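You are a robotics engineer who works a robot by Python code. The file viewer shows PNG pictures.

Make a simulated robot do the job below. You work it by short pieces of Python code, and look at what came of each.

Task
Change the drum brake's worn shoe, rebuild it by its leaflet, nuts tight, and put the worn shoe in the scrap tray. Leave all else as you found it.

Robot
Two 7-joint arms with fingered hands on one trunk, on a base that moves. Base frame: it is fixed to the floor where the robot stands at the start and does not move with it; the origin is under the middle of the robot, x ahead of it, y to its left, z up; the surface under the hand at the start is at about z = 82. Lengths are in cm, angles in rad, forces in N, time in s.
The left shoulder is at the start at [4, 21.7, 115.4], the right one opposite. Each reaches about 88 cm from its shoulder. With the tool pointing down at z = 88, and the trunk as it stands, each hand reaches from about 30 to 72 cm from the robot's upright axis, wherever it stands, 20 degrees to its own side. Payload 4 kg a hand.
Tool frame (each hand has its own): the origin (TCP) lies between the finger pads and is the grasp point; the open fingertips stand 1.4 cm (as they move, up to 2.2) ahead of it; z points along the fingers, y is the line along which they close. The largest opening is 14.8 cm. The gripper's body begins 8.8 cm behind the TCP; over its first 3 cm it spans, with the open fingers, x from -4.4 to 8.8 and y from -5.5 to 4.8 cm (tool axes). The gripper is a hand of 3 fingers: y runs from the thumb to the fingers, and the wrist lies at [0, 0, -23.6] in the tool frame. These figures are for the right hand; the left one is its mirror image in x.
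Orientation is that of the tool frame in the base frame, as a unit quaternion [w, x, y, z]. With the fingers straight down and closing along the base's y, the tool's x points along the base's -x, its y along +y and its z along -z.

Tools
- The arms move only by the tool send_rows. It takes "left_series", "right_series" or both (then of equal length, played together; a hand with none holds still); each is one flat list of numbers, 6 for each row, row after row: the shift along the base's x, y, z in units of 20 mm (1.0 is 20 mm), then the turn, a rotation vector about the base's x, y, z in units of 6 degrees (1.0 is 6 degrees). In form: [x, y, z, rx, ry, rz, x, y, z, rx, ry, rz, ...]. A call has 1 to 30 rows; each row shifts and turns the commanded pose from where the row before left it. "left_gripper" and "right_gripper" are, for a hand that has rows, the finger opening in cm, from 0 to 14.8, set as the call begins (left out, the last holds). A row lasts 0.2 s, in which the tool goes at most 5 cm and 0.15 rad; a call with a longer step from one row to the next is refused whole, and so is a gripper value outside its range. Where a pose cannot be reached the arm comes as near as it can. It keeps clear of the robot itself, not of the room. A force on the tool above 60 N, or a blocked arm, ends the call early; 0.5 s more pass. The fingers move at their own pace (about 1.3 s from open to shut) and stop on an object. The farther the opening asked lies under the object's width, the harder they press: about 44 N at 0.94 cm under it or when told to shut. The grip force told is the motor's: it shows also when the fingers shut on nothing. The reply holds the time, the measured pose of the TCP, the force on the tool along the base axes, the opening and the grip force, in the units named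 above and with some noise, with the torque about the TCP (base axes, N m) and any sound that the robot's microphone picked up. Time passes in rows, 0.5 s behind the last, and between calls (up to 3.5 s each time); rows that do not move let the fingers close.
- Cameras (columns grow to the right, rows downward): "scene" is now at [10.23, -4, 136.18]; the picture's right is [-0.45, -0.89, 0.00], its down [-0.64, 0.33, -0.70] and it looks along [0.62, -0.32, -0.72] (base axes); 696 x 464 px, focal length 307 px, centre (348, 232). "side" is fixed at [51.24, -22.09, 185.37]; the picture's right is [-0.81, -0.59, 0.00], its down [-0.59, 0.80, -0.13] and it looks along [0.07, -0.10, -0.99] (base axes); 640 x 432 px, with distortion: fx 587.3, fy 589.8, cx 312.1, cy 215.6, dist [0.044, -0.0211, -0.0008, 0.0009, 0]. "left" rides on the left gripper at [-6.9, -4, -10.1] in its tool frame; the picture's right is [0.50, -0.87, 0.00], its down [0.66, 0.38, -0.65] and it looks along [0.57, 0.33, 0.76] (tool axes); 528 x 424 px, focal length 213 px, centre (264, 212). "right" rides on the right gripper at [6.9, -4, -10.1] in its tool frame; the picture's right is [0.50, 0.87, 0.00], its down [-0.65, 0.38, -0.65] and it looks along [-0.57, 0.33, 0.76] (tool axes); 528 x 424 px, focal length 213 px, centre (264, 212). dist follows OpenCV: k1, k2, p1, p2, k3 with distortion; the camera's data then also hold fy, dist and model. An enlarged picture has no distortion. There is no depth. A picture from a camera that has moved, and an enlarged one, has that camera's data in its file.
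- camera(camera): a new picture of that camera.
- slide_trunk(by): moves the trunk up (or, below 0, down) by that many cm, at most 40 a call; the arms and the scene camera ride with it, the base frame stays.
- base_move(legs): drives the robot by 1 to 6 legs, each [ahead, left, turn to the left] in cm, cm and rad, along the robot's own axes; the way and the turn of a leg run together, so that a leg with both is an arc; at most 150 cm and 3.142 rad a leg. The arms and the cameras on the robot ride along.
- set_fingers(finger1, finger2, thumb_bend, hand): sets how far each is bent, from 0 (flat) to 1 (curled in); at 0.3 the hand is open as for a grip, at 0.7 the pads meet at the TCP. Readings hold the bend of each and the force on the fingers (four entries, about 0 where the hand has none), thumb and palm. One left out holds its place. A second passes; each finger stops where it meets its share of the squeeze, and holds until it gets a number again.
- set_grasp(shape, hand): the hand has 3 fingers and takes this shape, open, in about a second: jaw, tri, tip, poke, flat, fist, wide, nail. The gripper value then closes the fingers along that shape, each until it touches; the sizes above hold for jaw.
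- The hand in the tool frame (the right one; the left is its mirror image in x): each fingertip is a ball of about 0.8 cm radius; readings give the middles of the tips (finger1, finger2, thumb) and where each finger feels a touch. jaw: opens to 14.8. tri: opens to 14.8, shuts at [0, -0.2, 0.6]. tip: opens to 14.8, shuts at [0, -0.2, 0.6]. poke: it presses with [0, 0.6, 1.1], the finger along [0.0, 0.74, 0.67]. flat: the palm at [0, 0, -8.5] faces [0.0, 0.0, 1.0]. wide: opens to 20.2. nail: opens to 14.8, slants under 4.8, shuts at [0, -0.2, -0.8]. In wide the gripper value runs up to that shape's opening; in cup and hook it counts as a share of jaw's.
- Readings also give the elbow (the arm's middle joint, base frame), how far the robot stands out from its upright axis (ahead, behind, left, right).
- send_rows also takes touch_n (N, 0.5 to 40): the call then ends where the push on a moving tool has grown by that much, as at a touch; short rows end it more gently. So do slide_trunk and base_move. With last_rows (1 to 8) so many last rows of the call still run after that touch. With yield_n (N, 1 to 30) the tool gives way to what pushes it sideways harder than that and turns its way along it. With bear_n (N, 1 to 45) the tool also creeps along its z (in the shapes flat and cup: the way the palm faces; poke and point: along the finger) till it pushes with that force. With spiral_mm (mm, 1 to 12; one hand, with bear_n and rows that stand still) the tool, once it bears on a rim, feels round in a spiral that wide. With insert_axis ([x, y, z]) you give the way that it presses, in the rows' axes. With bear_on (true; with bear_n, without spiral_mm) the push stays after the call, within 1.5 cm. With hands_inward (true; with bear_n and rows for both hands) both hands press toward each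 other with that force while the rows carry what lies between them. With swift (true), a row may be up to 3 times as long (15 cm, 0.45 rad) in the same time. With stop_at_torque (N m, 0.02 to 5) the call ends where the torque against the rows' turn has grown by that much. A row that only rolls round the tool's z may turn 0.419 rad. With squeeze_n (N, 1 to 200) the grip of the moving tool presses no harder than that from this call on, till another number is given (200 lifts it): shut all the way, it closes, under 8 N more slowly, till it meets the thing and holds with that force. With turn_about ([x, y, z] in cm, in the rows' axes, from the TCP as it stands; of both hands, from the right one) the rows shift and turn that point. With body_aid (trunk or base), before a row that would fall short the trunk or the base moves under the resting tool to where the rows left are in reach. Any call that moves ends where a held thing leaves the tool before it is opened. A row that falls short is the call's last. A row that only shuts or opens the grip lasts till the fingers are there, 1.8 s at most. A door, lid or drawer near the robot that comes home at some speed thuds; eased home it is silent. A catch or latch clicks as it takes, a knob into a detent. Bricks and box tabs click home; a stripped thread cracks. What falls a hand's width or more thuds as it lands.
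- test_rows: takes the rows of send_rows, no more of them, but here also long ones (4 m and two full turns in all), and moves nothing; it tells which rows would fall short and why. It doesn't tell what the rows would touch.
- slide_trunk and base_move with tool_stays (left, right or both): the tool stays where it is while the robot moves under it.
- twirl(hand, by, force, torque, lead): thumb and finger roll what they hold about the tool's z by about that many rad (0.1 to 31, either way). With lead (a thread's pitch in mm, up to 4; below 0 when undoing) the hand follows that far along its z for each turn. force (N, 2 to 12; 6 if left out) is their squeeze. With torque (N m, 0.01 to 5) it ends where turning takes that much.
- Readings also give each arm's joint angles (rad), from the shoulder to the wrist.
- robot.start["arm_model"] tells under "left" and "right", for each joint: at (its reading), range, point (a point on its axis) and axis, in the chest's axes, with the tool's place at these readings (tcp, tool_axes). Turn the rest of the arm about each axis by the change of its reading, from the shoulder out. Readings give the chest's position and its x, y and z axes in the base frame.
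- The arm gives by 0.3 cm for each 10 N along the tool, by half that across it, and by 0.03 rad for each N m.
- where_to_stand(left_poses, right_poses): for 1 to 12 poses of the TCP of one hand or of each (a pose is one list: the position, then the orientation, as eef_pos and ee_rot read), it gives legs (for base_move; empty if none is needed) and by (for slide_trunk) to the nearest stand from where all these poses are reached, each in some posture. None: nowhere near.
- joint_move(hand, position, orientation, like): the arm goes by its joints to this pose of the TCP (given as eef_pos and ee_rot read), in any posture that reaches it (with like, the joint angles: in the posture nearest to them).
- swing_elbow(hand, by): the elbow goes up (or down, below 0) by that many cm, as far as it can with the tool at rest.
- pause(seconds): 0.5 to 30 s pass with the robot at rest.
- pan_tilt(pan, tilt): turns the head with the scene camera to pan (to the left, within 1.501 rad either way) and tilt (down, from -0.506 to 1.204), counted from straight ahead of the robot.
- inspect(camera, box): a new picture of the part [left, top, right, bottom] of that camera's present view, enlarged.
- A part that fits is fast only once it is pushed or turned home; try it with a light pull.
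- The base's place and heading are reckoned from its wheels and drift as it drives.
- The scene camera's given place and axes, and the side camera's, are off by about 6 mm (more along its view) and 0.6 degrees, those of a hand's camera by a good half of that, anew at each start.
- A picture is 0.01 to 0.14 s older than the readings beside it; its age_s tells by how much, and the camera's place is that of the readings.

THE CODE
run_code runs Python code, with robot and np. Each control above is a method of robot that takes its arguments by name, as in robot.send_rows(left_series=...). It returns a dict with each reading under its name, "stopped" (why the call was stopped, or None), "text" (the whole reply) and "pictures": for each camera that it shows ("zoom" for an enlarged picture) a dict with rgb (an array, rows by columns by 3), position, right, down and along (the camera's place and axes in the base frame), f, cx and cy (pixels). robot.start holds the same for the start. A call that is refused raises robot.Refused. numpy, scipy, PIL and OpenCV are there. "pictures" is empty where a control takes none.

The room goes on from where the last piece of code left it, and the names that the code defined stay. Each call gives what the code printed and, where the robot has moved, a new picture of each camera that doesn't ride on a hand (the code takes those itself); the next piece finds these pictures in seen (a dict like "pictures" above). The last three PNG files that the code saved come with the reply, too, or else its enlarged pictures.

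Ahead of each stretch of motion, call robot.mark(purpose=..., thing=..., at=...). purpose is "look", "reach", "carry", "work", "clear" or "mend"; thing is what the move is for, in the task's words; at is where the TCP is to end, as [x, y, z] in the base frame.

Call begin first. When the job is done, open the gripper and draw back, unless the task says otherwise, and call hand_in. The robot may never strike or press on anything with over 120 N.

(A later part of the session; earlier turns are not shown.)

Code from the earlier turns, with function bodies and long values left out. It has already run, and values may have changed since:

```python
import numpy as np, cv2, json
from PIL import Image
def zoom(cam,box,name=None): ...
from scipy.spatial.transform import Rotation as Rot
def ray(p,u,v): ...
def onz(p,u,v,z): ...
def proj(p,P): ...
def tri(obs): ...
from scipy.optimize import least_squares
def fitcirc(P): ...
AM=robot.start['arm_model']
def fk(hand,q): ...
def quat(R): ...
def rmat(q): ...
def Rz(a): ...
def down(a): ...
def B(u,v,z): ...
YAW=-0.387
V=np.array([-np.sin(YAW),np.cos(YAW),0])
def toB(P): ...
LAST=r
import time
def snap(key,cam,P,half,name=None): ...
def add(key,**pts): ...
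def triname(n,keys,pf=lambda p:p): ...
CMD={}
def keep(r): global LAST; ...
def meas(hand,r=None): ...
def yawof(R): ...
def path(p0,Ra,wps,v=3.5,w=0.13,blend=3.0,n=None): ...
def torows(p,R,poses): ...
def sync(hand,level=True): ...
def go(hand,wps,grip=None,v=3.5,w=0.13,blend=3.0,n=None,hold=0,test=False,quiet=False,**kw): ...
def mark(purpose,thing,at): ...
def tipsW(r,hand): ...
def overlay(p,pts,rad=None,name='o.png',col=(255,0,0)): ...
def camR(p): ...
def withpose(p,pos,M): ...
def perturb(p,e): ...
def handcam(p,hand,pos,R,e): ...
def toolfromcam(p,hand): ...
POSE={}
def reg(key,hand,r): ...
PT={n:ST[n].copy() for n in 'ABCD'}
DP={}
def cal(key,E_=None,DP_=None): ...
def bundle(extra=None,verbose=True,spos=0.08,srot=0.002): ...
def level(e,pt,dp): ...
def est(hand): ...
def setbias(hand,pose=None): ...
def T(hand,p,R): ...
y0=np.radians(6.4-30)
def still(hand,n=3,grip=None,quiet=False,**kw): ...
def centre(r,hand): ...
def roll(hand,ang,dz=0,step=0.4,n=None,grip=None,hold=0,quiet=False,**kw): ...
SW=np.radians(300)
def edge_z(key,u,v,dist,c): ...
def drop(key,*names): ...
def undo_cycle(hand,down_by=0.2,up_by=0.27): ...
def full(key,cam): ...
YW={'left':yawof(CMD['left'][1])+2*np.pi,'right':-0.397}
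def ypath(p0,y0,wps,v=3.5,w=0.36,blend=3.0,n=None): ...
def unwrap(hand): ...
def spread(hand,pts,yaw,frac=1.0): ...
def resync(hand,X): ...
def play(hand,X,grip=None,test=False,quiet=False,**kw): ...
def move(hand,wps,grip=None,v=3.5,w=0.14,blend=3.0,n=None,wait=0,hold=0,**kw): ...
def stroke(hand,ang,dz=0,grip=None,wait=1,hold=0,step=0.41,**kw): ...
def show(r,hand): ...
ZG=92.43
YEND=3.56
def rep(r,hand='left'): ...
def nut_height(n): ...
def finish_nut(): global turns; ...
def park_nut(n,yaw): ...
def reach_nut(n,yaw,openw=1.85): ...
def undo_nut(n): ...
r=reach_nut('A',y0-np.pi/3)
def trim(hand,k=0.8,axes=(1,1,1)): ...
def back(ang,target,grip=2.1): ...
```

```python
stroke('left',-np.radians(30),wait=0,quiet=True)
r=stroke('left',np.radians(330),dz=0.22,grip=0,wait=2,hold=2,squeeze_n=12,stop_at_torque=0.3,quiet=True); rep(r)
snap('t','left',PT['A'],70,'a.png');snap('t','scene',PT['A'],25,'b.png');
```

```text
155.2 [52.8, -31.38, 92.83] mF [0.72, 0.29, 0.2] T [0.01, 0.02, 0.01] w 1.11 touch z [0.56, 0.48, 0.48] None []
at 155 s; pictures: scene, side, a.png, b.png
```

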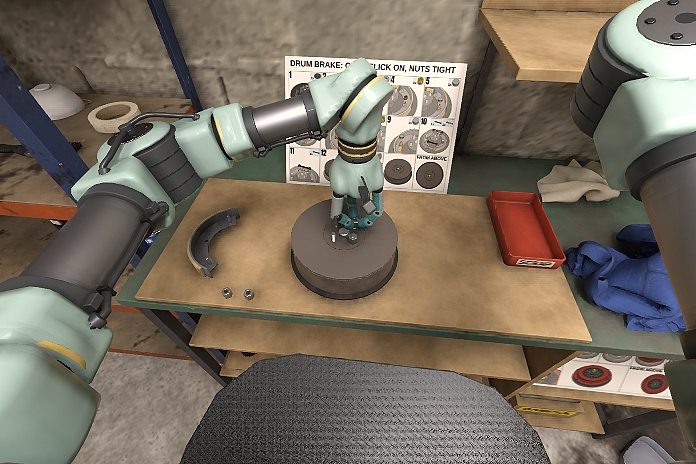

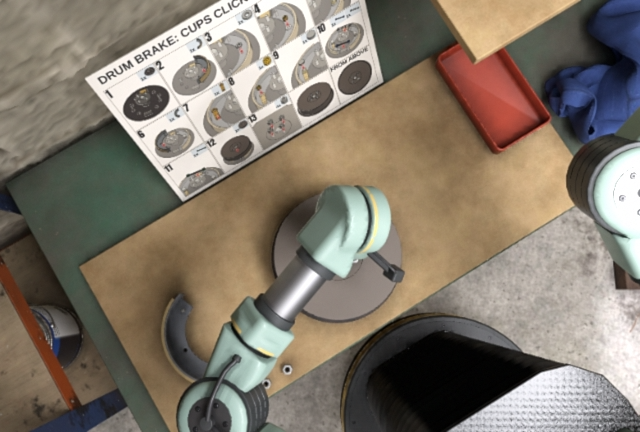

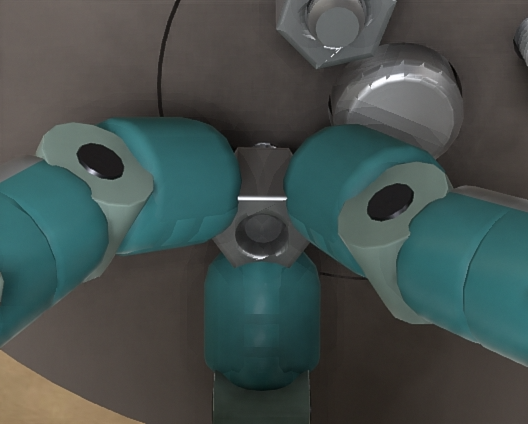

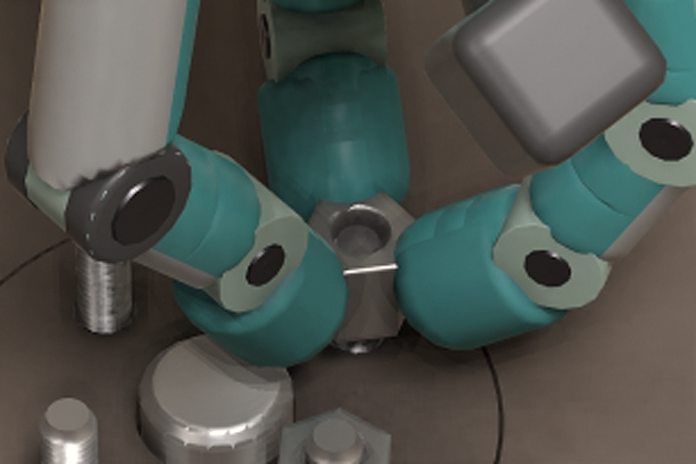

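```python
ok=park_nut('A',y0+2*np.pi/3); print(ok)
def reach_nut(n,yaw,openw=1.85):
    p=CMD['left'][0]; t=np.r_[PT[n][:2],ZG]
    mark('clear','nut',p+[0,0,3])
    move('left',[(p+[0,0,2.5],None)],grip=openw,v=1.6,wait=1,quiet=True)
    mark('reach','nut',t)
    move('left',spread('left',[np.r_[p[:2],94.5]-2*V,t+[0,0,3.5]+2*V,t+[0,0,1.3]],yaw,0.95),grip=2.2,quiet=True)
    print('trim',trim('left'))
    return move('left',[(t,None)],v=0.45,touch_n=3)
ZG=92.36
if ok:
    r=reach_nut('C',y0-np.pi/3)
    snap('l19','left',PT['C'],70,'a.png');reg('l19','left',r);print(POSE['l19'][1])
    snap('t','scene',B(-11.3,17,84),40,'c.png')
```

```text
t=157.0 left pos[ 52.76 -31.41  95.22] B[ 2.207 -1.811 95.22 ] yaw -2.726 tilt[-0.     0.002] F[0.3, 0.2, -1.5] mFNone T[0.04, 0.02, 0.0] w 1.14 gf 11.9  
   tips [[-1.14, 0.64, 0.42], [1.11, 0.65, 0.39], [-0.04, -1.31, 0.65]] ff [11.2, 10.8, 0.1, 0.0, 11.7, 0.1] touch [[-0.71, 0.49, 0.49], [0.64, 0.29, 0.47], [0.01, -0.82, 0.5]] q [1.496, 0.297, -1.34, 1.564, -2.442, 2.225, 2.841]
t=162.9 left pos[ 45.73 -12.57  84.91] B[-11.414  12.982  84.91 ] yaw 1.684 tilt[ 0.002 -0.004] F[0.2, 0.3, 1.5] mFNone T[0.02, -0.02, 0.01] w 1.17 gf 12.3 STOP: stopped in row 7 (left hand): the force on the tool changed by as much as was asked; the commanded pose now li 
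   tips [[-1.14, 0.64, 0.42], [1.11, 0.65, 0.39], [-0.01, -1.32, 0.45]] ff [11.7, 10.8, 0.0, 0.1, 12.6, 0.1] touch [[-0.79, 0.48, 0.49], [0.58, 0.26, 0.56], [0.09, -0.91, 0.54]] q [1.426, 0.817, -1.644, 2.244, -2.33, 1.803, 1.386]
True
trim [-0.08   0.014 -0.03 ]
t=171.7 left pos[ 49.45 -30.08  92.27] B[-1.36  -1.829 92.27 ] yaw -1.460 tilt[0.003 0.006] F[0.3, -0.8, 2.1] mFNone T[0.05, -0.02, -0.02] w 2.25 gf 0.1  
   tips [[-1.58, 0.9, 0.67], [1.56, 0.91, 0.6], [0.03, -1.92, 0.59]] ff [0.1, 1.8, 0.1, 0.0, 0.0, 0.0] touch [None, [3.01, 1.73, 0.04], None] q [1.796, 0.314, -1.871, 1.728, -1.859, 1.574, -1.738]
[ 49.48  -30.034  92.327]
at 172 s; pictures: scene, side, a.png, c.png
```

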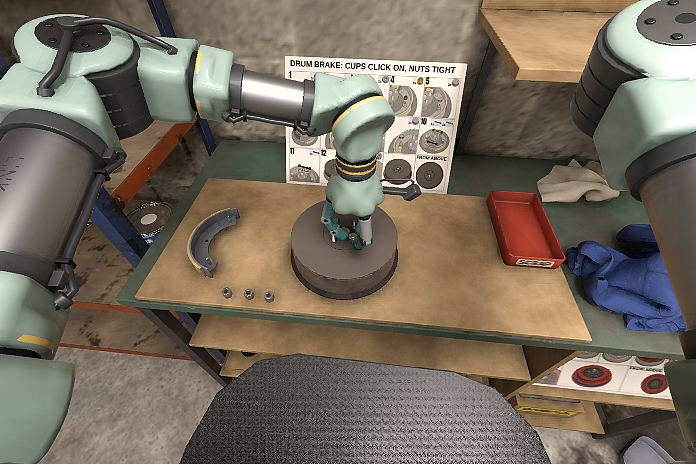

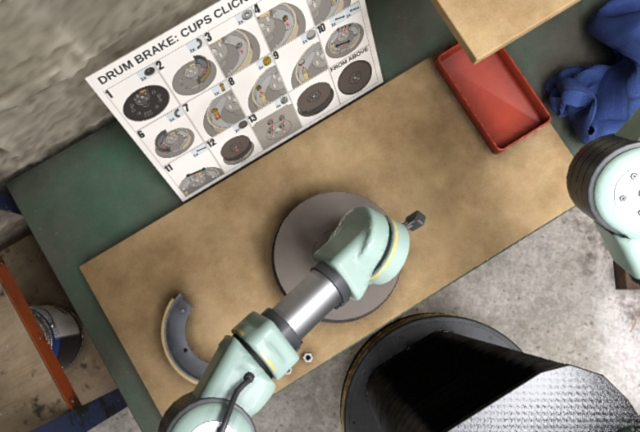

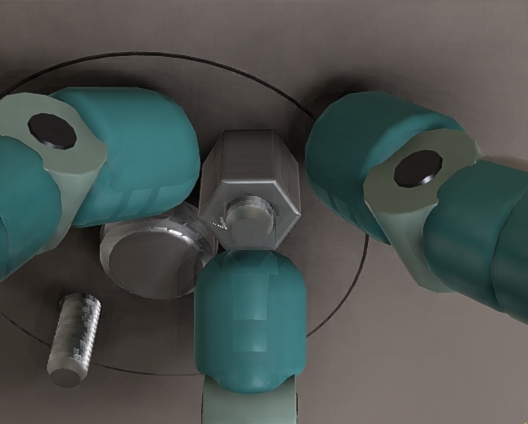

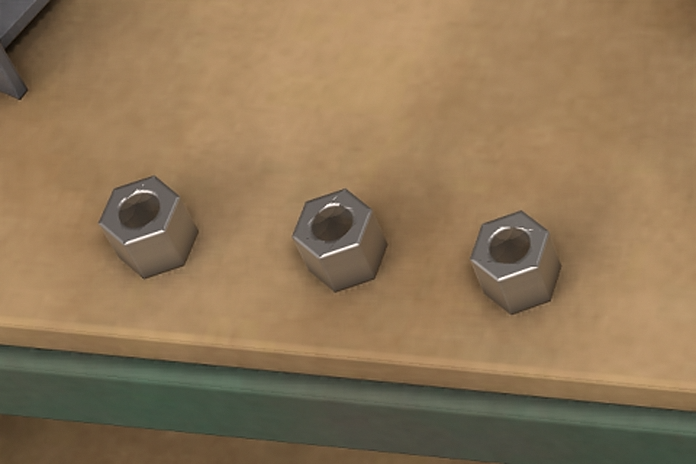

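```python
def slipped(r): 
    t=[x[2] for x in r.get('left_touch',[]) if x]; return len(t)<3 or np.mean(t)>0.9
n='C'; mark('work','nut',np.r_[PT[n][:2],92.8])
r=stroke('left',YEND-YW['left'],dz=0.13,grip=0,wait=2,squeeze_n=12,stop_at_torque=0.3,quiet=True); rep(r)
for zt,a,dz in ((92.44,SW,0.11),(92.5,SW,0.11),(92.52,np.radians(270),0.25)):
    if r['stopped'] or slipped(r): break
    back(-SW,np.r_[PT[n][:2],zt]); print('  trim',trim('left',0.6))
    r=stroke('left',a,dz=dz,grip=0,wait=2,hold=2 if a<5 else 0,squeeze_n=12,stop_at_torque=0.3,quiet=True); rep(r)
snap('t','left',PT[n],70,'a.png');snap('t','scene',PT[n],25,'b.png');
```

```text
176.0 [49.43, -29.91, 92.31] mF None T [-0.03, -0.01, -0.05] w 1.28 touch z [0.63, 0.59, 0.48] None []
  trim [ 0.064  0.029 -0.063]
184.4 [49.48, -29.94, 92.4] mF None T [0.0, 0.0, -0.04] w 1.19 touch z [0.61, 0.5, 0.48] None []
  trim [ 0.056 -0.013 -0.   ]
193.2 [49.46, -30.05, 92.6] mF None T [0.0, 0.01, -0.02] w 1.16 touch z [0.57, 0.57, 0.63] None []
  trim [ 0.051 -0.023  0.08 ]
201.6 [49.5, -30.01, 92.79] mF [-1.71, -0.7, 0.04] T [0.01, 0.0, 0.02] w 1.27 touch z [0.56, 0.47, 0.45] None []
at 202 s; pictures: scene, side, a.png, b.png
```

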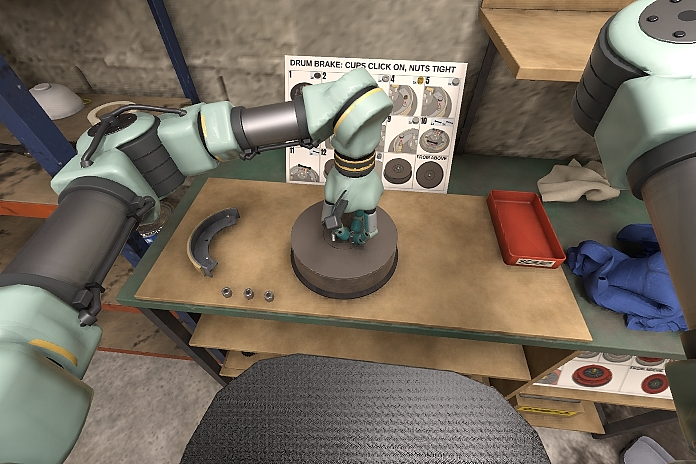

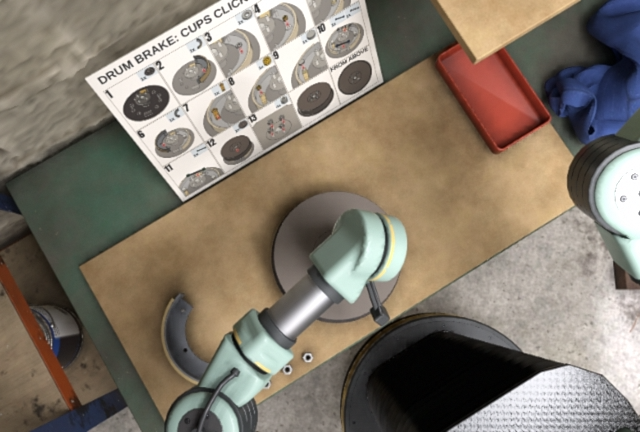

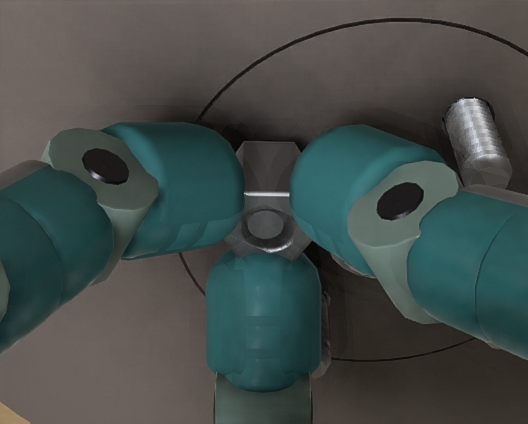

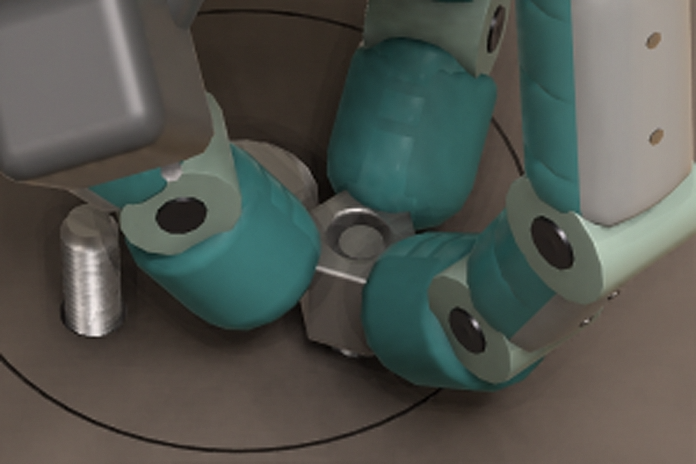

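```python
ok=park_nut('C',1.183); print(ok)
snap('t','scene',B(-9,17,84),40,'a.png');snap('dh','side',PT['hub'],30,'b.png');snap('sh','scene',PT['hub'],28,'c.png');
```

```text
t=203.8 left pos[ 49.48 -30.    95.16] B[-1.363 -1.743 95.16 ] yaw 3.034 tilt[-0.002  0.   ] F[-0.4, 0.7, -0.7] mFNone T[0.0, -0.01, 0.0] w 1.26 gf 8.4  
   tips [[-1.07, 0.72, 0.6], [1.09, 0.7, 0.6], [0.01, -1.38, 0.53]] ff [8.2, 7.3, 0.0, 0.0, 6.6, 0.0] touch [[-0.61, 0.38, 0.66], [0.6, 0.43, 0.62], [-0.01, -0.78, 0.51]] q [1.534, 0.337, -1.4, 1.721, -2.332, 2.152, 2.492]
t=209.9 left pos[52.1  -8.23 85.07] B[-7.153 19.406 85.07 ] yaw 1.181 tilt[ 0.002 -0.003] F[-0.2, -0.1, 0.6] mFNone T[0.0, 0.03, 0.01] w 1.36 gf 9.5 STOP: stopped in row 5 (left hand): the force on the tool changed by as much as was asked; the commanded pose now li 
   tips [[-0.97, 0.66, 0.54], [1.09, 0.7, 0.48], [-0.07, -1.32, 0.48]] ff [10.2, 8.4, 0.0, 0.1, 7.9, 0.1] touch [[-0.65, 0.32, 0.49], [0.64, 0.4, 0.47], [0.07, -0.9, 0.58]] q [1.52, 0.944, -1.73, 2.087, -2.215, 1.688, 0.653]
True
at 210 s; pictures: scene, side, a.png, b.png, c.png
```

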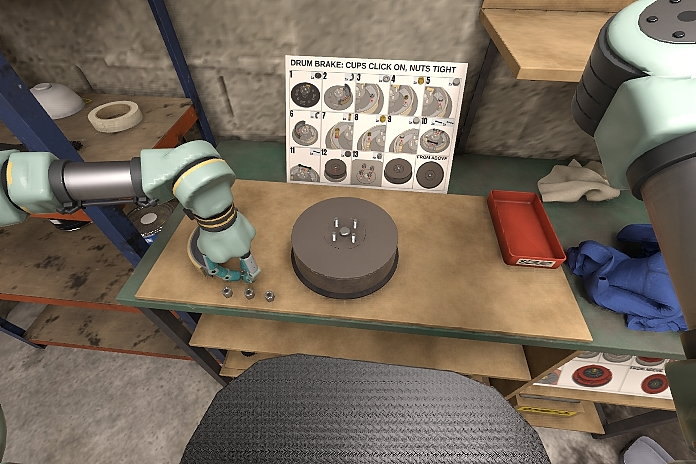

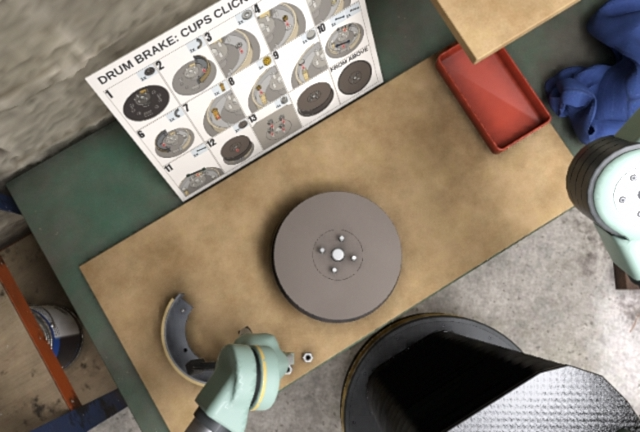

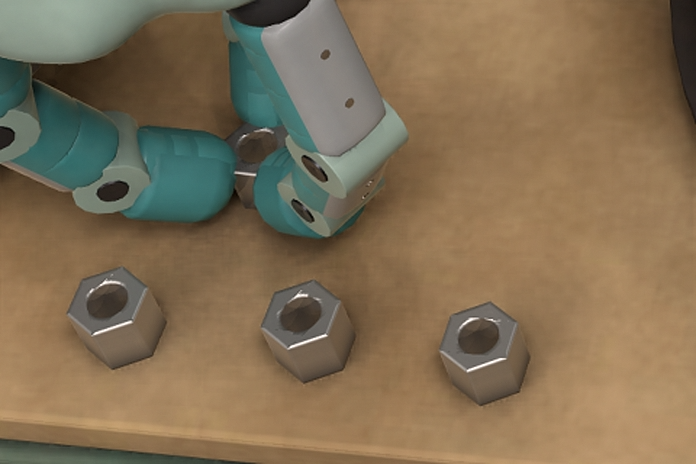

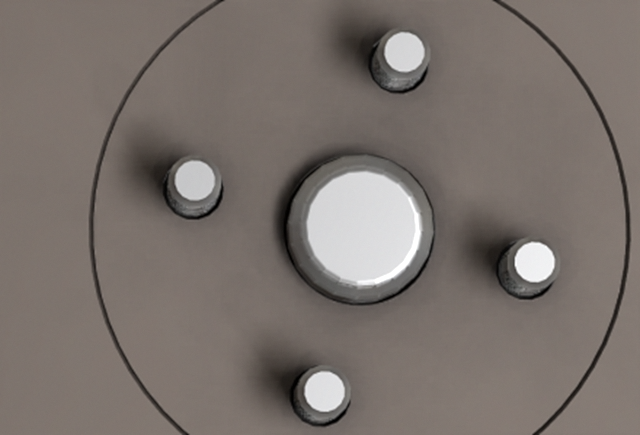

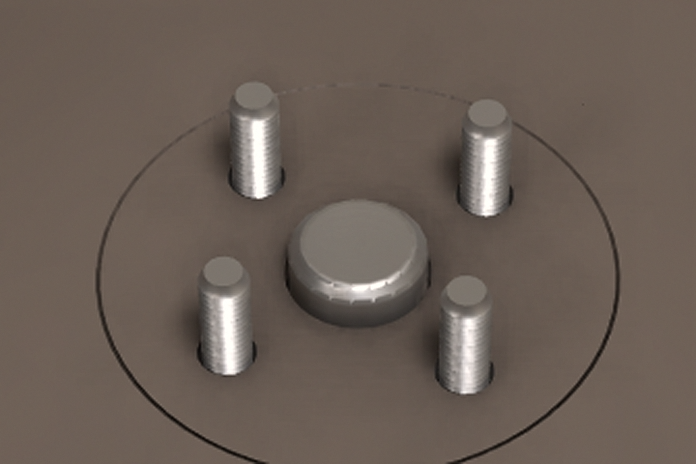

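```python
add('dh',A=(405,51),B=(195,180),C=(535,262),D=(324,391),hub=(363,228)); add('sh',A=(487,113),B=(253,95),C=(466,290),D=(223,271),hub=(358,241))
CEN=np.r_[np.mean([PT[n][:2] for n in 'ABCD'],0),0]; print(CEN)
def play2(XL,XR,gl=None,gr=None,test=False,quiet=False,**kw):
    n=max(len(XL),len(XR)); X={'left':list(XL)+[XL[-1]]*(n-len(XL)),'right':list(XR)+[XR[-1]]*(n-len(XR))}; a={}; x0={}
    for h in X:
        p,R=CMD[h]; x0[h]=np.r_[p,YW[h]]; a[h+'_series']=torows(p,R,[(x[:3],down(x[3])) for x in X[h]])
    if test:
        r=robot.test_rows(**a); print(n,r['text']); return r
    if gl is not None: a['left_gripper']=float(gl)
    if gr is not None: a['right_gripper']=float(gr)
    r=keep(robot.send_rows(**a,**kw))
    for h in X:
        if r['stopped']: resync(h,[x0[h]]+X[h])
        else: CMD[h]=(X[h][-1][:3],down(X[h][-1][3])); YW[h]=X[h][-1][3]
        if not quiet: show(r,h)
    return r
DO=12.75; ZD=89.9
p=CMD['left'][0]
mark('clear','nut',p+[0,0,3])
move('left',[(p+[0,0,3.0],None)],grip=1.9,v=1.6,wait=1,quiet=True)
tl=CEN+(DO+1.2)*V+[0,0,94.5]; tr=CEN-(DO+1.2)*V+[0,0,94.5]
XL=ypath(CMD['left'][0],YW['left'],spread('left',[np.r_[p[:2],94.5],tl],YAW+np.pi),w=0.14,n=16)
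XR=ypath(CMD['right'][0],YW['right'],spread('right',[tr+[0,0,5]-6*V,tr],YAW),w=0.14,n=16)
play2(XL,XR,test=True)
mark('reach','drum',tl)
XL1=XL
r=play2(XL,XR,gr=13)
snap('t','scene',B(-9,17,84),40,'a.png');
for h in ('left','right'): Image.fromarray(robot.camera(camera=h)['pictures'][h]['rgb']).save(h+'.png')
```

```text
[ 51.814 -28.891   0.   ]
16 right hand would fall short: row 8, 9, 10, 11, 12, 13, 14, 15, 16 (row 8: the arm would meet the robot's body; short by 3.0 cm and 0.0 rad; another posture of the arm reaches the last pose; with body_aid the robot looks for a place from which the rows are in reach)
left fingertips at the last pose, as now bent (base frame): [[55.4, -16.2, 93.9], [58.1, -17.4, 93.9], [57.7, -14.4, 93.9]]
right fingertips at the last pose, as now bent (base frame): [[41.5, -35.2, 94.1], [54.6, -40.6, 94.1], [43.4, -49.3, 94.1]]
t=216.1 left pos[52.41 -8.76 94.58] B[-6.666 19.032 94.58 ] yaw 1.882 tilt[ 0.001 -0.006] F[0.1, -0.1, 0.0] mFNone T[-0.05, 0.02, -0.01] w 1.88 gf 0.1  ["right hand out of reach, approached as far as the arm can: row 7 (row 7: the arm would meet the robot's body; short by 0.9 cm and 0.0 rad)"]
   tips [[-1.56, 0.94, 0.58], [1.54, 0.9, 0.64], [0.02, -1.7, 0.61]] ff [0.1, 0.0, 0.0, 0.0, 0.1, 0.0] touch None q [1.646, 0.937, -1.564, 2.086, -2.142, 1.955, 1.22]
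t=216.1 right pos[ 34.92 -60.61 105.05] B[ -3.293 -35.585 105.05 ] yaw -0.397 tilt[-0.002  0.   ] F[0.5, 0.1, 0.3] mFNone T[0.01, 0.03, 0.0] w 13.0 gf 0.0  ["right hand out of reach, approached as far as the arm can: row 7 (row 7: the arm would meet the robot's body; short by 0.9 cm and 0.0 rad)"]
   tips [[6.22, 3.63, 0.56], [-6.23, 3.63, 0.64], [0.0, -7.31, 0.58]] ff [0.0, 0.0, 0.0, 0.0, 0.1, 0.0] touch None q [2.484, -0.283, 2.527, 1.812, 0.372, 1.168, 0.447]
at 216 s; pictures: scene, side, a.png, left.png, right.png
```

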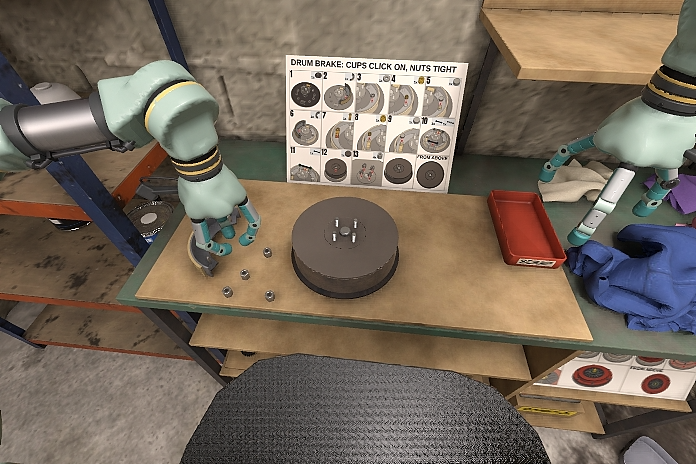

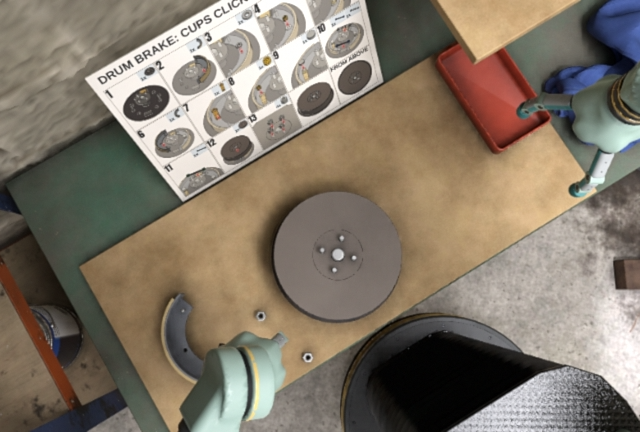

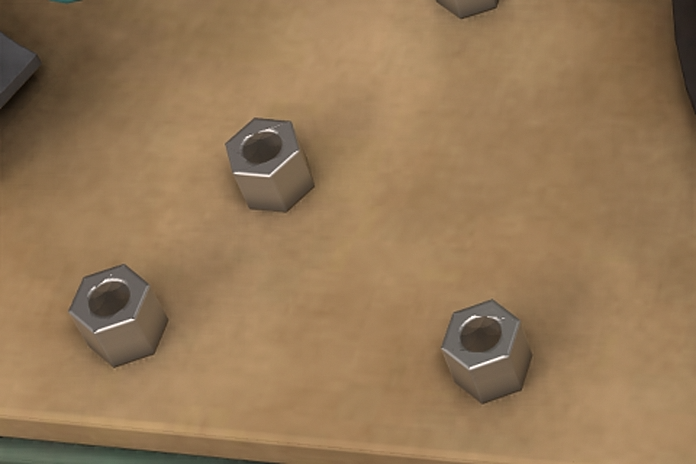

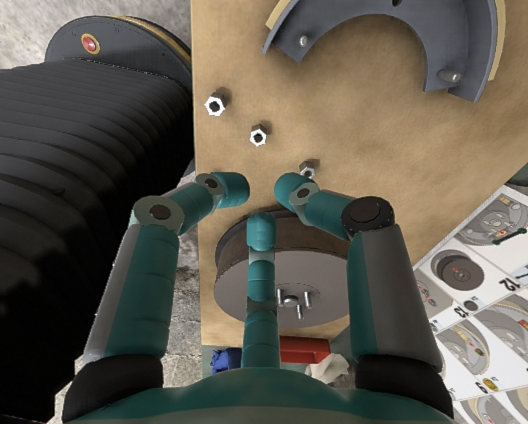

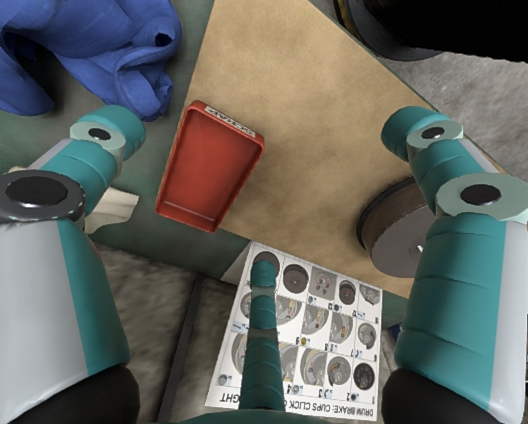

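```python
print(LAST['text'])
for h in ('left','right'):
    p,R=est(h); CMD[h]=(p,down(yawof(R))); YW[h]=yawof(R)
snap('n_s','scene',B(-6,17,84),45,'a.png'); snap('n_d','side',B(-6,15,84),60,'b.png')
CA=np.array(LAST['chest axes']); CP=np.array(LAST['chest position'])
def fkw(hand,q):
    t,R,pts=fk(hand,q); return CA.T@t+CP if False else CA.T.T.T@t+CP,CA.T@R,pts@CA+CP
for h in ('left','right'):
    t,R,pts=fkw(h,LAST[h+'_joint angles']); print(h,t,LAST[h+'_eef_pos'],toB(pts[[1,3,5]]).tolist())
print(fk('left',[1.7,.43,-1.73,1.78,-2,1.74,-.8])[:2],fk('right',[1.7,.43,-1.73,1.78,-2,1.74,-.8])[:2])
```

```text
time_s: 216.1
left_eef_pos: [52.41, -8.76, 94.58]
left_ee_rot: [0.002, 0.808, -0.589, 0.002]
left_force: [0.1, -0.1, 0.0]
left_wrist_torque: [-0.05, 0.02, -0.01]
left_grip_width: 1.88
left_gripper_force: 0.1
left_shape: tip
left_bend: [0.65, 0.65, 0.65]
left_finger forces: [0.1, 0.0, 0.0, 0.0, 0.1, 0.0]
left_fingertips: [[-1.56, 0.94, 0.58], [1.54, 0.9, 0.64], [0.02, -1.7, 0.61]]
left_joint angles: [1.646, 0.937, -1.564, 2.086, -2.142, 1.955, 1.22]
left_elbow: [48.3, 19.2, 117.13]
right_eef_pos: [34.92, -60.61, 105.05]
right_ee_rot: [-0.001, 0.197, 0.98, 0.0]
right_force: [0.5, 0.1, 0.3]
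right_wrist_torque: [0.01, 0.03, 0.0]
right_grip_width: 13.0
right_gripper_force: 0.0
right_shape: jaw
right_bend: [0.35, 0.35, 0.35]
right_finger forces: [0.0, 0.0, 0.0, 0.0, 0.1, 0.0]
right_fingertips: [[6.22, 3.63, 0.56], [-6.23, 3.63, 0.64], [0.0, -7.31, 0.58]]
right_joint angles: [2.484, -0.283, 2.527, 1.812, 0.372, 1.168, 0.447]
right_elbow: [23.91, -38.54, 142.08]
right hand out of reach, approached as far as the arm can: row 7 (row 7: the arm would meet the robot's body; short by 0.9 cm and 0.0 rad)
left joints allow a turn about the tool's z of: [4.363, -2.269]
right joints allow a turn about the tool's z of: [0.0, -3.491]
trunk travel left (down, up): [-32.5, 18.1]
robot x, y, heading: [3.11, -15.69, -0.402]
stands out: [54.5, 27.6, 55.8, 37.7]
chest position: [3.93, -15.62, 115.37]
chest axes: [[0.922, -0.3872, -0.0042], [0.3872, 0.922, -0.001], [0.0043, -0.0007, 1.0]]
head pan, tilt: [0.12, 0.848]
left [52.095 -8.52  94.92 ] [52.41, -8.76, 94.58] [[-45.29838355663943, 16.114621266705505, 115.413383569893], [-21.025137481546135, 43.51327364717157, 117.20041687408322], [-7.2279583368194755, 19.258237405390034, 118.49057112217807]]
right [ 34.648 -60.377 105.488] [34.92, -60.61, 105.05] [[-45.761036991332965, -27.19303720362475, 115.4964745603954], [-22.008121508233565, -18.86051067187519, 142.1341779496583], [-3.7326416226158785, -35.44802227697118, 129.05867629425623]]
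(array([ 46.834,   8.139, -22.53 ]), array([[-1.   ,  0.027, -0.007],
       [ 0.027,  1.   , -0.001],
       [ 0.007, -0.002, -1.   ]])) (array([ 46.835,  -7.955, -22.521]), array([[ 1.   ,  0.027, -0.007],
       [ 0.027, -1.   , -0.001],
       [-0.007,  0.   , -1.   ]]))
at 216 s; pictures: a.png, b.png
```

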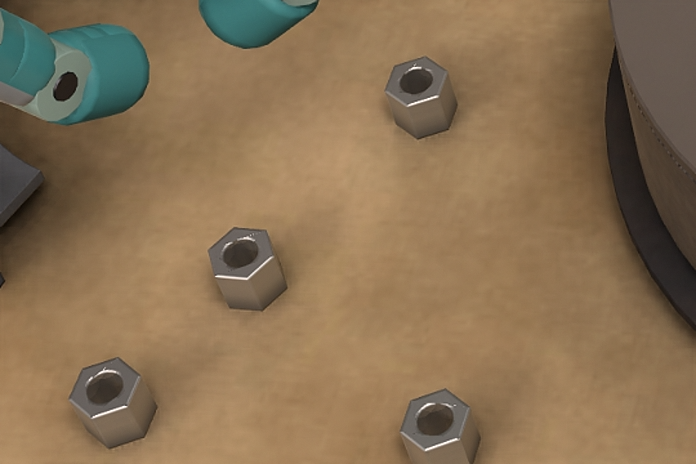

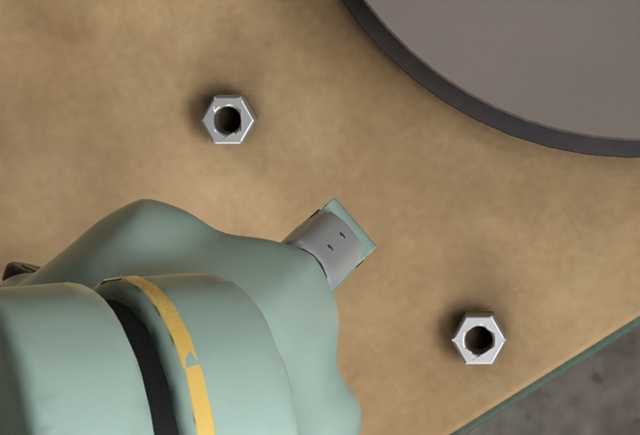

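```python
X,e=tri([(cal('n_s'),416,79),(cal('n_d'),229,119)]); print('moved nut',toB(X),e)
X,e=tri([(cal('n_s'),436,418),(cal('n_d'),479,339)]); print('nut A',toB(X),e)
def ik(hand,P,R,q0,wq=0.3):
    lo,hi=np.array(AM[hand]['range']).T
    def f(q):
        t,Rq,_=fkw(hand,q); return np.r_[t-P,20*Rot.from_matrix(Rq@R.T).as_rotvec(),wq*(q-q0)]
    s=least_squares(f,np.clip(q0,lo+.01,hi-.01),bounds=(lo,hi)); return s.x,np.linalg.norm(s.fun[:6])
tr=CEN-(DO+1.2)*V+[0,0,96]
q1,e=ik('right',tr,down(YAW),np.array([1.6,.6,-1.45,1.75,-2.25,2.05,2.1])); print(q1,e,toB(fkw('right',q1)[2][[3,5]]))
q0=np.array(LAST['right_joint angles'])
for s in np.linspace(0,1,9):
    t,R,pts=fkw('right',q0+s*(q1-q0)); print(round(s,2),toB(t),toB(pts[3]),toB(pts[5]))
r=robot.where_to_stand(right_poses=[list(tr)+quat(down(YAW))]);print(r['text'])
```

```text
moved nut [-1.437 16.279 85.148] [0.07, 0.07]
nut A [-11.336  13.069  85.021] [0.02, 0.02]
[ 1.589  0.401 -1.466  1.662 -2.242  2.068  2.124] 0.0011801713282310982 [[-11.101 -39.068 116.492]
 [  0.379 -13.792 119.571]]
0.0 [ -3.633 -35.471 105.488] [-22.008 -18.861 142.134] [ -3.733 -35.448 129.059]
0.12 [-16.615 -54.328 111.823] [-19.49  -22.905 140.689] [ -9.741 -48.067 133.483]
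0.25 [-34.132 -61.214 124.158] [-17.583 -26.353 138.917] [-18.285 -54.247 140.157]
0.38 [-47.279 -53.753 139.377] [-15.995 -29.078 136.797] [-25.369 -52.872 148.025]
0.5 [-48.988 -35.626 150.975] [-14.483 -31.162 134.183] [-27.649 -44.965 154.585]
0.62 [-38.265 -15.301 152.2  ] [-12.979 -32.863 130.876] [-23.821 -33.398 156.61 ]
0.75 [-20.894  -2.066 140.296] [-11.659 -34.54  126.741] [-15.285 -22.053 151.461]
0.88 [ -5.81   -1.623 118.813] [-10.891 -36.533 121.838] [ -5.712 -14.676 138.439]
1.0 [  0.379 -13.786  96.   ] [-11.101 -39.068 116.492] [  0.379 -13.792 119.571]
legs: []
by: 0.0
at 216 s; pictures: scene, side
```

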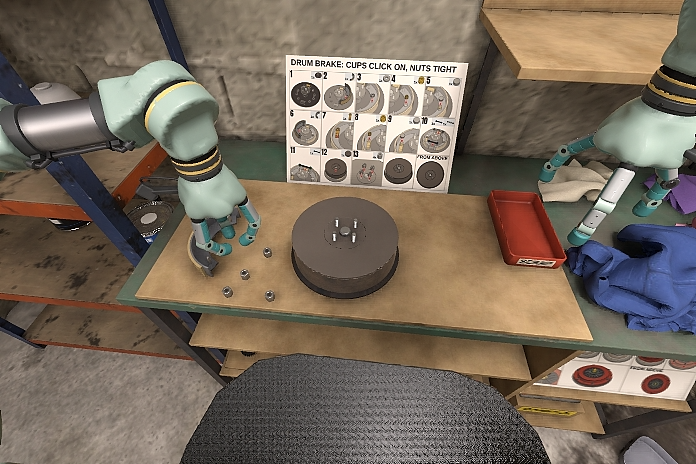

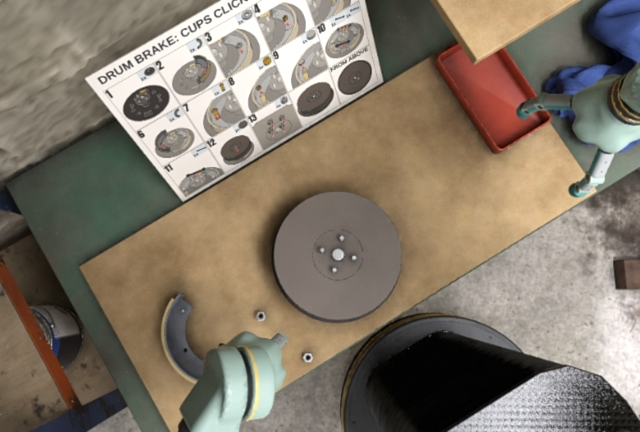

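```python
mark('reach','drum',tr)
try:
    r=keep(robot.joint_move(hand='right',position=[float(x) for x in tr],orientation=quat(down(YAW)),like=[float(x) for x in q1])); show(r,'right'); print(r['text'])
except robot.Refused as e: print('refused',e)
```

```text
refused it found no way there; nothing moved
at 216 s; pictures: scene, side
```

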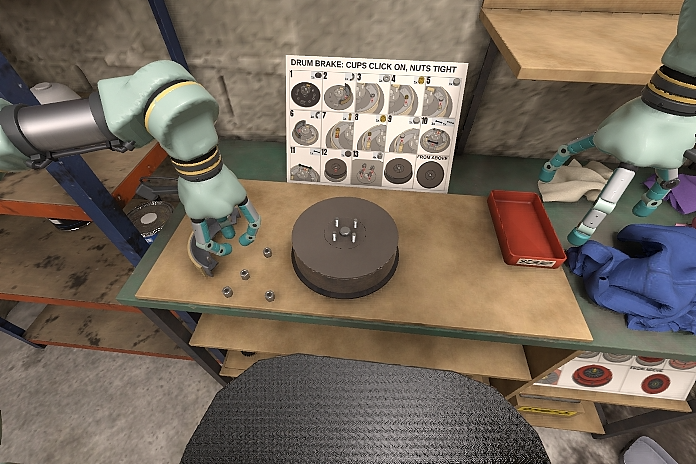

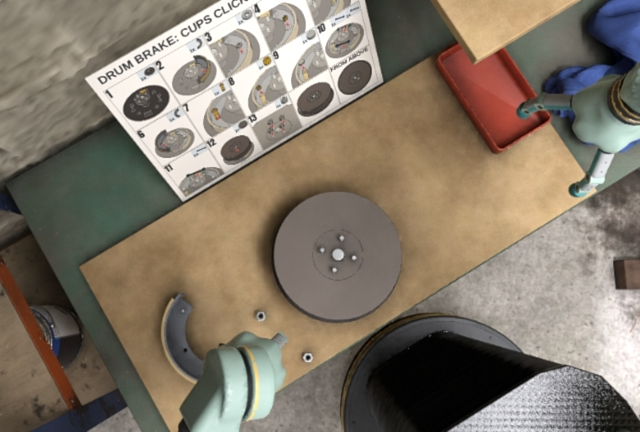

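```python
rng=np.random.default_rng(0); lo,hi=np.array(AM['right']['range']).T
sols=[]
for i in range(120):
    q,e=ik('right',tr,down(YAW),rng.uniform(lo,hi),wq=0.02)
    if e<0.1: sols.append(q)
sols=np.array(sols); sols=sols[np.lexsort((sols[:,2],np.sign(sols[:,5])))]
last=None
for q in sols:
    if last is None or np.abs(q-last).max()>0.25:
        print(q,'elbow',toB(fkw('right',q)[2][3]),'margin',np.minimum(q-lo,hi-q).min().round(2)); last=q
```

```text
[ 2.218  0.132 -2.483  1.662  2.626 -1.031 -0.384] elbow [-15.285 -30.465 135.59 ] margin 0.08
[ 2.043  0.293 -2.164  1.662  2.402 -1.331 -0.08 ] elbow [-13.304 -35.665 130.262] margin 0.4
[ 1.84   0.382 -1.842  1.662  2.308 -1.656  0.141] elbow [-11.948 -38.447 124.06 ] margin 0.55
[ 1.559  0.398 -1.422  1.662  2.305 -2.123  0.413] elbow [-11.05  -38.962 115.589] margin 0.56
[ 1.426  0.366 -1.219  1.662  2.369 -2.399  0.583] elbow [-10.968 -38.    111.494] margin 0.46
[ 1.289  0.301 -1.     1.662  2.612 -2.862  0.934] elbow [-11.169 -35.996 107.172] margin 0.0
[ 2.256  0.079 -2.566  1.662 -0.935  0.964  2.142] elbow [-15.892 -28.709 136.681] margin 0.0
[ 2.076  0.27  -2.219  1.662 -1.423  1.277  2.306] elbow [-13.603 -34.946 131.277] margin 0.35
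[ 1.767  0.397 -1.732  1.662 -1.945  1.771  2.253] elbow [-11.62  -38.907 121.86 ] margin 0.75
[ 1.604  0.403 -1.489  1.662 -2.215  2.042  2.138] elbow [-11.129 -39.104 116.948] margin 0.65
[ 1.44   0.371 -1.241  1.662 -2.555  2.366  1.931] elbow [-10.965 -38.145 111.937] margin 0.31
[ 1.35   0.335 -1.1    1.662 -2.826  2.606  1.73 ] elbow [-11.037 -37.044 109.125] margin 0.04
at 216 s; pictures: none, as the robot has not moved
```

```python
q2,e=ik('right',tr,down(YAW),np.array([1.75,.39,-1.7,1.66,2.29,-1.8,.23]),wq=0.5); print(q2,e)
def clear_pen(q):
    t,R,pts=fkw('right',q); el,wr=pts[3],pts[5]; sh=pts[1]
    cam=t+R@[8,-4.6,-10.5]
    S=[(t,8.0),(t-R[:,2]*10,7),(cam,3),(wr,6),((el+wr)/2,6),(el,7),((sh+el)/2,6.5)]
    out=[]
    for i,(P,rad) in enumerate(S):
        b=toB(P)
        dshelf=np.linalg.norm([max(10.4-b[0],0),max(b[1]+24.8,0),max(114-b[2],0)])
        dbench=np.linalg.norm([max(-16-b[0],0),max(b[2]-(93 if b[1]<-44 or abs(b[1])<11 else 87),0)])
        dback=21-b[0]
        dbody=np.hypot(b[0]+47,b[1]+6)-17 if i<6 else 99
        out+=[max(0,rad+3-dshelf),max(0,rad+1-dbench) if i else max(0,3-dbench),max(0,rad+2-dback),max(0,rad+1-dbody)]
    return np.array(out),t,R
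def plan(q0,q1,nv,seed=None,K=5):
    p0=fkw('right',q0)[0];p1=fkw('right',q1)[0]
    def f(x):
        Q=np.vstack([q0,x.reshape(nv,7),q1]); out=[(np.diff(Q,axis=0)*1.0).ravel()]; ts=[]
        for i in range(nv+1):
            for s in np.arange(K)/K:
                pen,t,R=clear_pen(Q[i]+s*(Q[i+1]-Q[i])); out.append(pen); ts.append(t)
        ts=np.array(ts+[p1]); out.append((np.diff(ts,axis=0)*0.25).ravel())
        return np.concatenate(out)
    x0=np.array([q0+(q1-q0)*(i+1)/(nv+1) for i in range(nv)]) if seed is None else seed
    s=least_squares(f,np.clip(x0,lo+.13,hi-.13).ravel(),bounds=(np.tile(lo+.12,nv),np.tile(hi-.12,nv)),max_nfev=40)
    return np.vstack([q0,s.x.reshape(nv,7),q1]),s.cost
t0=time.time()
Q,c=plan(q0,q2,2,seed=np.array([[1.6,-.1,1.2,1.2,1.0,0.8,.3],[1.2,.1,-.4,1.2,1.8,-.8,.3]])); print(c,time.time()-t0); print(Q)
for i in range(len(Q)-1):
    for s in np.arange(4)/4:
        q=Q[i]+s*(Q[i+1]-Q[i]); pen,t,R=clear_pen(q); pts=fkw('right',q)[2]; print(i,s,'tcp',toB(t).round(0),'wrist',toB(pts[5]).round(0),'elbow',toB(pts[3]).round(0),pen.max().round(1))
```

```text
[ 1.748  0.399 -1.703  1.662  2.292 -1.802  0.228] 9.902841878757496e-05
59.67230527806571 2.071068525314331
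[[ 2.484 -0.283  2.527  1.812  0.372  1.168  0.447]
 [ 0.957 -0.281  0.219  1.775  0.609  1.502  0.374]
 [ 0.715  0.97  -0.161  2.192  1.822 -0.679  0.301]
 [ 1.748  0.399 -1.703  1.662  2.292 -1.802  0.228]]
0 0.0 tcp [ -4. -35. 105.] wrist [ -4. -35. 129.] elbow [-22. -19. 142.] 0
0 0.25 tcp [-11. -52. 104.] wrist [ -6. -46. 126.] elbow [-14. -20. 133.] 0
0 0.5 tcp [-17. -61. 111.] wrist [ -7. -47. 128.] elbow [-10. -20. 121.] 0
0 0.75 tcp [-15. -59. 121.] wrist [ -4. -39. 128.] elbow [-10. -20. 109.] 0
1 0.0 tcp [ -6. -47. 124.] wrist [ -0. -25. 120.] elbow [-15. -18.  98.] 0
1 0.25 tcp [ -5. -49. 136.] wrist [ -3. -32. 120.] elbow [-15. -29.  95.] 0
1 0.5 tcp [ -3. -42. 143.] wrist [ -7. -38. 120.] elbow [-18. -40.  95.] 0
1 0.75 tcp [ -1. -32. 139.] wrist [-11. -42. 120.] elbow [-24. -50.  97.] 0
2 0.0 tcp [ -1. -25. 125.] wrist [-15. -44. 121.] elbow [-30. -57. 102.] 0
2 0.25 tcp [  1. -15. 116.] wrist [ -8. -37. 120.] elbow [-23. -53. 103.] 0
2 0.5 tcp [  0.  -8. 107.] wrist [ -4. -28. 120.] elbow [-17. -49. 107.] 0
2 0.75 tcp [-1. -7. 99.] wrist [ -1. -19. 120.] elbow [-13. -44. 114.] 0
at 216 s; pictures: none, as the robot has not moved
```

```python
def segdev(qa,qb,K=12):
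    ts=np.array([fkw('right',qa+s*(qb-qa))[0] for s in np.linspace(0,1,K)]); a,b=ts[0],ts[-1]; d=b-a
    s=np.clip((ts-a)@d/(d@d),0,1); return round(float(np.linalg.norm(ts-(a+s[:,None]*d),axis=1).max()),1),round(float(min(a[2],b[2])-ts[:,2].min()),1),round(float(np.linalg.norm(np.diff(ts,axis=0),axis=1).sum()))
res=[]
t0=time.time()
for nv in (1,2):
  for goal in (q2,q1):
    for k in range(7):
        seed=np.array([q0+(goal-q0)*(i+1)/(nv+1) for i in range(nv)])+rng.normal(0,0.7,(nv,7)); seed[:,3]=rng.uniform(0.2,2.2); seed[:,0]=rng.uniform(0.6,1.8)
        Q,c=plan(q0,goal,nv,seed=seed,K=6 if nv==1 else 5); res.append((c*(nv+1)*(6 if nv==1 else 5)/15,nv,Q))
print(time.time()-t0)
res.sort(key=lambda x:x[0])
for nv in (1,2):
    for c,_,Q in [x for x in res if x[1]==nv][:4]:
        print(nv,round(c,1),[segdev(Q[i],Q[i+1]) for i in range(nv+1)],'pen',max(clear_pen(Q[i]+s*(Q[i+1]-Q[i]))[0].max() for i in range(nv+1) for s in np.linspace(0,1,12)).round(1)); print(Q[1:])
```

```text
42.71216106414795
1 39.5 [(18.1, 2.5, 56), (21.6, 0.0, 65)] pen 0.2
[[ 0.9   -0.09   0.495  1.849 -1.159  2.742  1.285]
 [ 1.589  0.401 -1.466  1.662 -2.242  2.068  2.124]]
1 39.5 [(18.1, 2.5, 56), (21.6, 0.0, 65)] pen 0.2
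[[ 0.9   -0.091  0.495  1.849 -1.159  2.742  1.285]
 [ 1.589  0.401 -1.466  1.662 -2.242  2.068  2.124]]
1 39.5 [(18.1, 2.5, 56), (21.6, 0.0, 65)] pen 0.2
[[ 0.9   -0.091  0.495  1.849 -1.159  2.742  1.285]
 [ 1.589  0.401 -1.466  1.662 -2.242  2.068  2.124]]
1 39.5 [(18.1, 2.4, 56), (21.6, 0.0, 65)] pen 0.2
[[ 0.9   -0.091  0.495  1.849 -1.159  2.742  1.285]
 [ 1.589  0.401 -1.466  1.662 -2.242  2.068  2.124]]
2 27.3 [(6.3, 0.7, 29), (11.6, 0.0, 29), (6.3, 0.0, 36)] pen 0.3
[[ 2.043 -0.281  1.363  2.393 -0.257  2.548  1.006]
 [ 1.107  0.669 -0.157  2.393 -1.842  2.742  1.565]
 [ 1.589  0.401 -1.466  1.662 -2.242  2.068  2.124]]
2 27.4 [(6.3, 2.6, 30), (10.7, 0.0, 28), (5.3, 0.0, 33)] pen 2.0
[[ 1.226 -0.281  1.236  1.465 -0.977  2.742  1.006]
 [ 0.566  0.723  0.176  1.756 -1.827  2.742  1.565]
 [ 1.589  0.401 -1.466  1.662 -2.242  2.068  2.124]]
2 27.4 [(6.3, 2.6, 30), (10.7, 0.0, 28), (5.3, 0.0, 33)] pen 2.0
[[ 1.226 -0.281  1.236  1.465 -0.977  2.742  1.006]
 [ 0.566  0.723  0.176  1.756 -1.827  2.742  1.565]
 [ 1.589  0.401 -1.466  1.662 -2.242  2.068  2.124]]
2 27.4 [(5.9, 2.9, 30), (11.1, 0.0, 29), (5.1, 0.0, 32)] pen 1.9
[[ 1.189 -0.281  1.342  1.38  -1.118  2.742  1.006]
 [ 0.576  0.718  0.204  1.747 -1.889  2.742  1.565]
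 [ 1.589  0.401 -1.466  1.662 -2.242  2.068  2.124]]
at 216 s; pictures: none, as the robot has not moved
```

```python
def trace(Q,K=6):
    for i in range(len(Q)-1):
        for s in np.arange(K+(i==len(Q)-2))/K:
            q=Q[i]+s*(Q[i+1]-Q[i]); pen,t,R=clear_pen(q); pts=fkw('right',q)[2]; print(i,round(s,2),'tcp',toB(t).round(0),'wrist',toB(pts[5]).round(0),'elbow',toB(pts[3]).round(0),pen.max().round(1))
best1=[x for x in res if x[1]==1][0][2]; trace(best1); print()
def plan2(q0,q1,seed):
    def f(x):
        Q=np.vstack([q0,x,q1]); out=[(np.diff(Q,axis=0)*1.0).ravel()]; ts=[]
        for i in range(2):
            tt=[]
            for s in np.arange(9)/8:
                pen,t,R=clear_pen(Q[i]+s*(Q[i+1]-Q[i])); out.append(pen*1.5); tt.append(t)
            tt=np.array(tt); d=tt[-1]-tt[0]; s=np.clip((tt-tt[0])@d/(d@d),0,1)
            out.append(2*np.maximum(0,np.linalg.norm(tt-(tt[0]+s[:,None]*d),axis=1)-16.5)); out.append((np.diff(tt,axis=0)*0.25).ravel())
        return np.concatenate(out)
    s=least_squares(f,np.clip(seed,lo+.11,hi-.11),bounds=(lo+.1,hi-.1)); return np.vstack([q0,s.x,q1]),s.cost
qg,e=ik('right',tr,down(YAW),np.array([1.48,.38,-1.3,1.66,-2.46,2.28,2.0]),wq=0.5)
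Qb,c=plan2(q0,qg,best1[1]); print(c,Qb,[segdev(Qb[i],Qb[i+1]) for i in range(2)]); trace(Qb)
```

```text
0 0.0 tcp [ -4. -35. 105.] wrist [ -4. -35. 129.] elbow [-22. -19. 142.] 0
0 0.17 tcp [-15. -45. 103.] wrist [ -5. -44. 124.] elbow [-16. -21. 136.] 0
0 0.33 tcp [-25. -50. 107.] wrist [ -8. -49. 122.] elbow [-12. -22. 128.] 0
0 0.5 tcp [-31. -49. 113.] wrist [ -9. -52. 122.] elbow [-10. -24. 120.] 0
0 0.67 tcp [-31. -45. 118.] wrist [ -9. -50. 122.] elbow [ -9. -25. 111.] 0
0 0.83 tcp [-29. -39. 119.] wrist [ -6. -46. 121.] elbow [-11. -25. 103.] 0
1 0.0 tcp [-26. -34. 116.] wrist [ -3. -39. 116.] elbow [-15. -26.  95.] 0.1
1 0.17 tcp [-24. -25. 122.] wrist [ -2. -32. 124.] elbow [-13. -28.  99.] 0
1 0.33 tcp [-23. -15. 123.] wrist [ -2. -25. 129.] elbow [-12. -30. 103.] 0.1
1 0.5 tcp [-20.  -7. 118.] wrist [ -3. -19. 130.] elbow [-11. -32. 106.] 0
1 0.67 tcp [-15.  -4. 111.] wrist [ -3. -14. 128.] elbow [-10. -34. 110.] 0
1 0.83 tcp [ -7.  -6. 102.] wrist [ -1. -12. 124.] elbow [-10. -36. 113.] 0
1 1.0 tcp [  0. -14.  96.] wrist [  0. -14. 120.] elbow [-11. -39. 116.] 0

38.588103704714946 [[ 2.484 -0.283  2.527  1.812  0.372  1.168  0.447]
 [ 0.89   0.146  0.473  2.083 -1.16   2.762  1.221]
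 [ 1.48   0.382 -1.302  1.662 -2.46   2.278  1.995]] [(16.6, 3.3, 59), (16.6, 0.0, 58)]
0 0.0 tcp [ -4. -35. 105.] wrist [ -4. -35. 129.] elbow [-22. -19. 142.] 0
0 0.17 tcp [-17. -45. 102.] wrist [ -7. -45. 123.] elbow [-16. -22. 136.] 0
0 0.33 tcp [-29. -49. 106.] wrist [-11. -52. 121.] elbow [-12. -25. 128.] 0
0 0.5 tcp [-36. -48. 112.] wrist [-15. -55. 121.] elbow [ -9. -28. 120.] 0
0 0.67 tcp [-36. -43. 117.] wrist [-17. -55. 123.] elbow [ -9. -30. 111.] 0
0 0.83 tcp [-34. -38. 118.] wrist [-15. -51. 124.] elbow [-12. -32. 103.] 0
1 0.0 tcp [-32. -34. 114.] wrist [-12. -44. 121.] elbow [-16. -34.  95.] 0.0
1 0.17 tcp [-28. -27. 118.] wrist [ -8. -38. 125.] elbow [-14. -35.  98.] 0
1 0.33 tcp [-24. -19. 119.] wrist [ -6. -31. 128.] elbow [-13. -35. 102.] 0
1 0.5 tcp [-19. -11. 116.] wrist [ -4. -24. 129.] elbow [-12. -36. 105.] 0
1 0.67 tcp [-14.  -8. 109.] wrist [ -3. -18. 127.] elbow [-11. -37. 108.] 0
1 0.83 tcp [ -7.  -8. 102.] wrist [ -2. -15. 124.] elbow [-11. -37. 110.] 0
1 1.0 tcp [  0. -14.  96.] wrist [  0. -14. 120.] elbow [-11. -38. 113.] 0
at 216 s; pictures: none, as the robot has not moved
```

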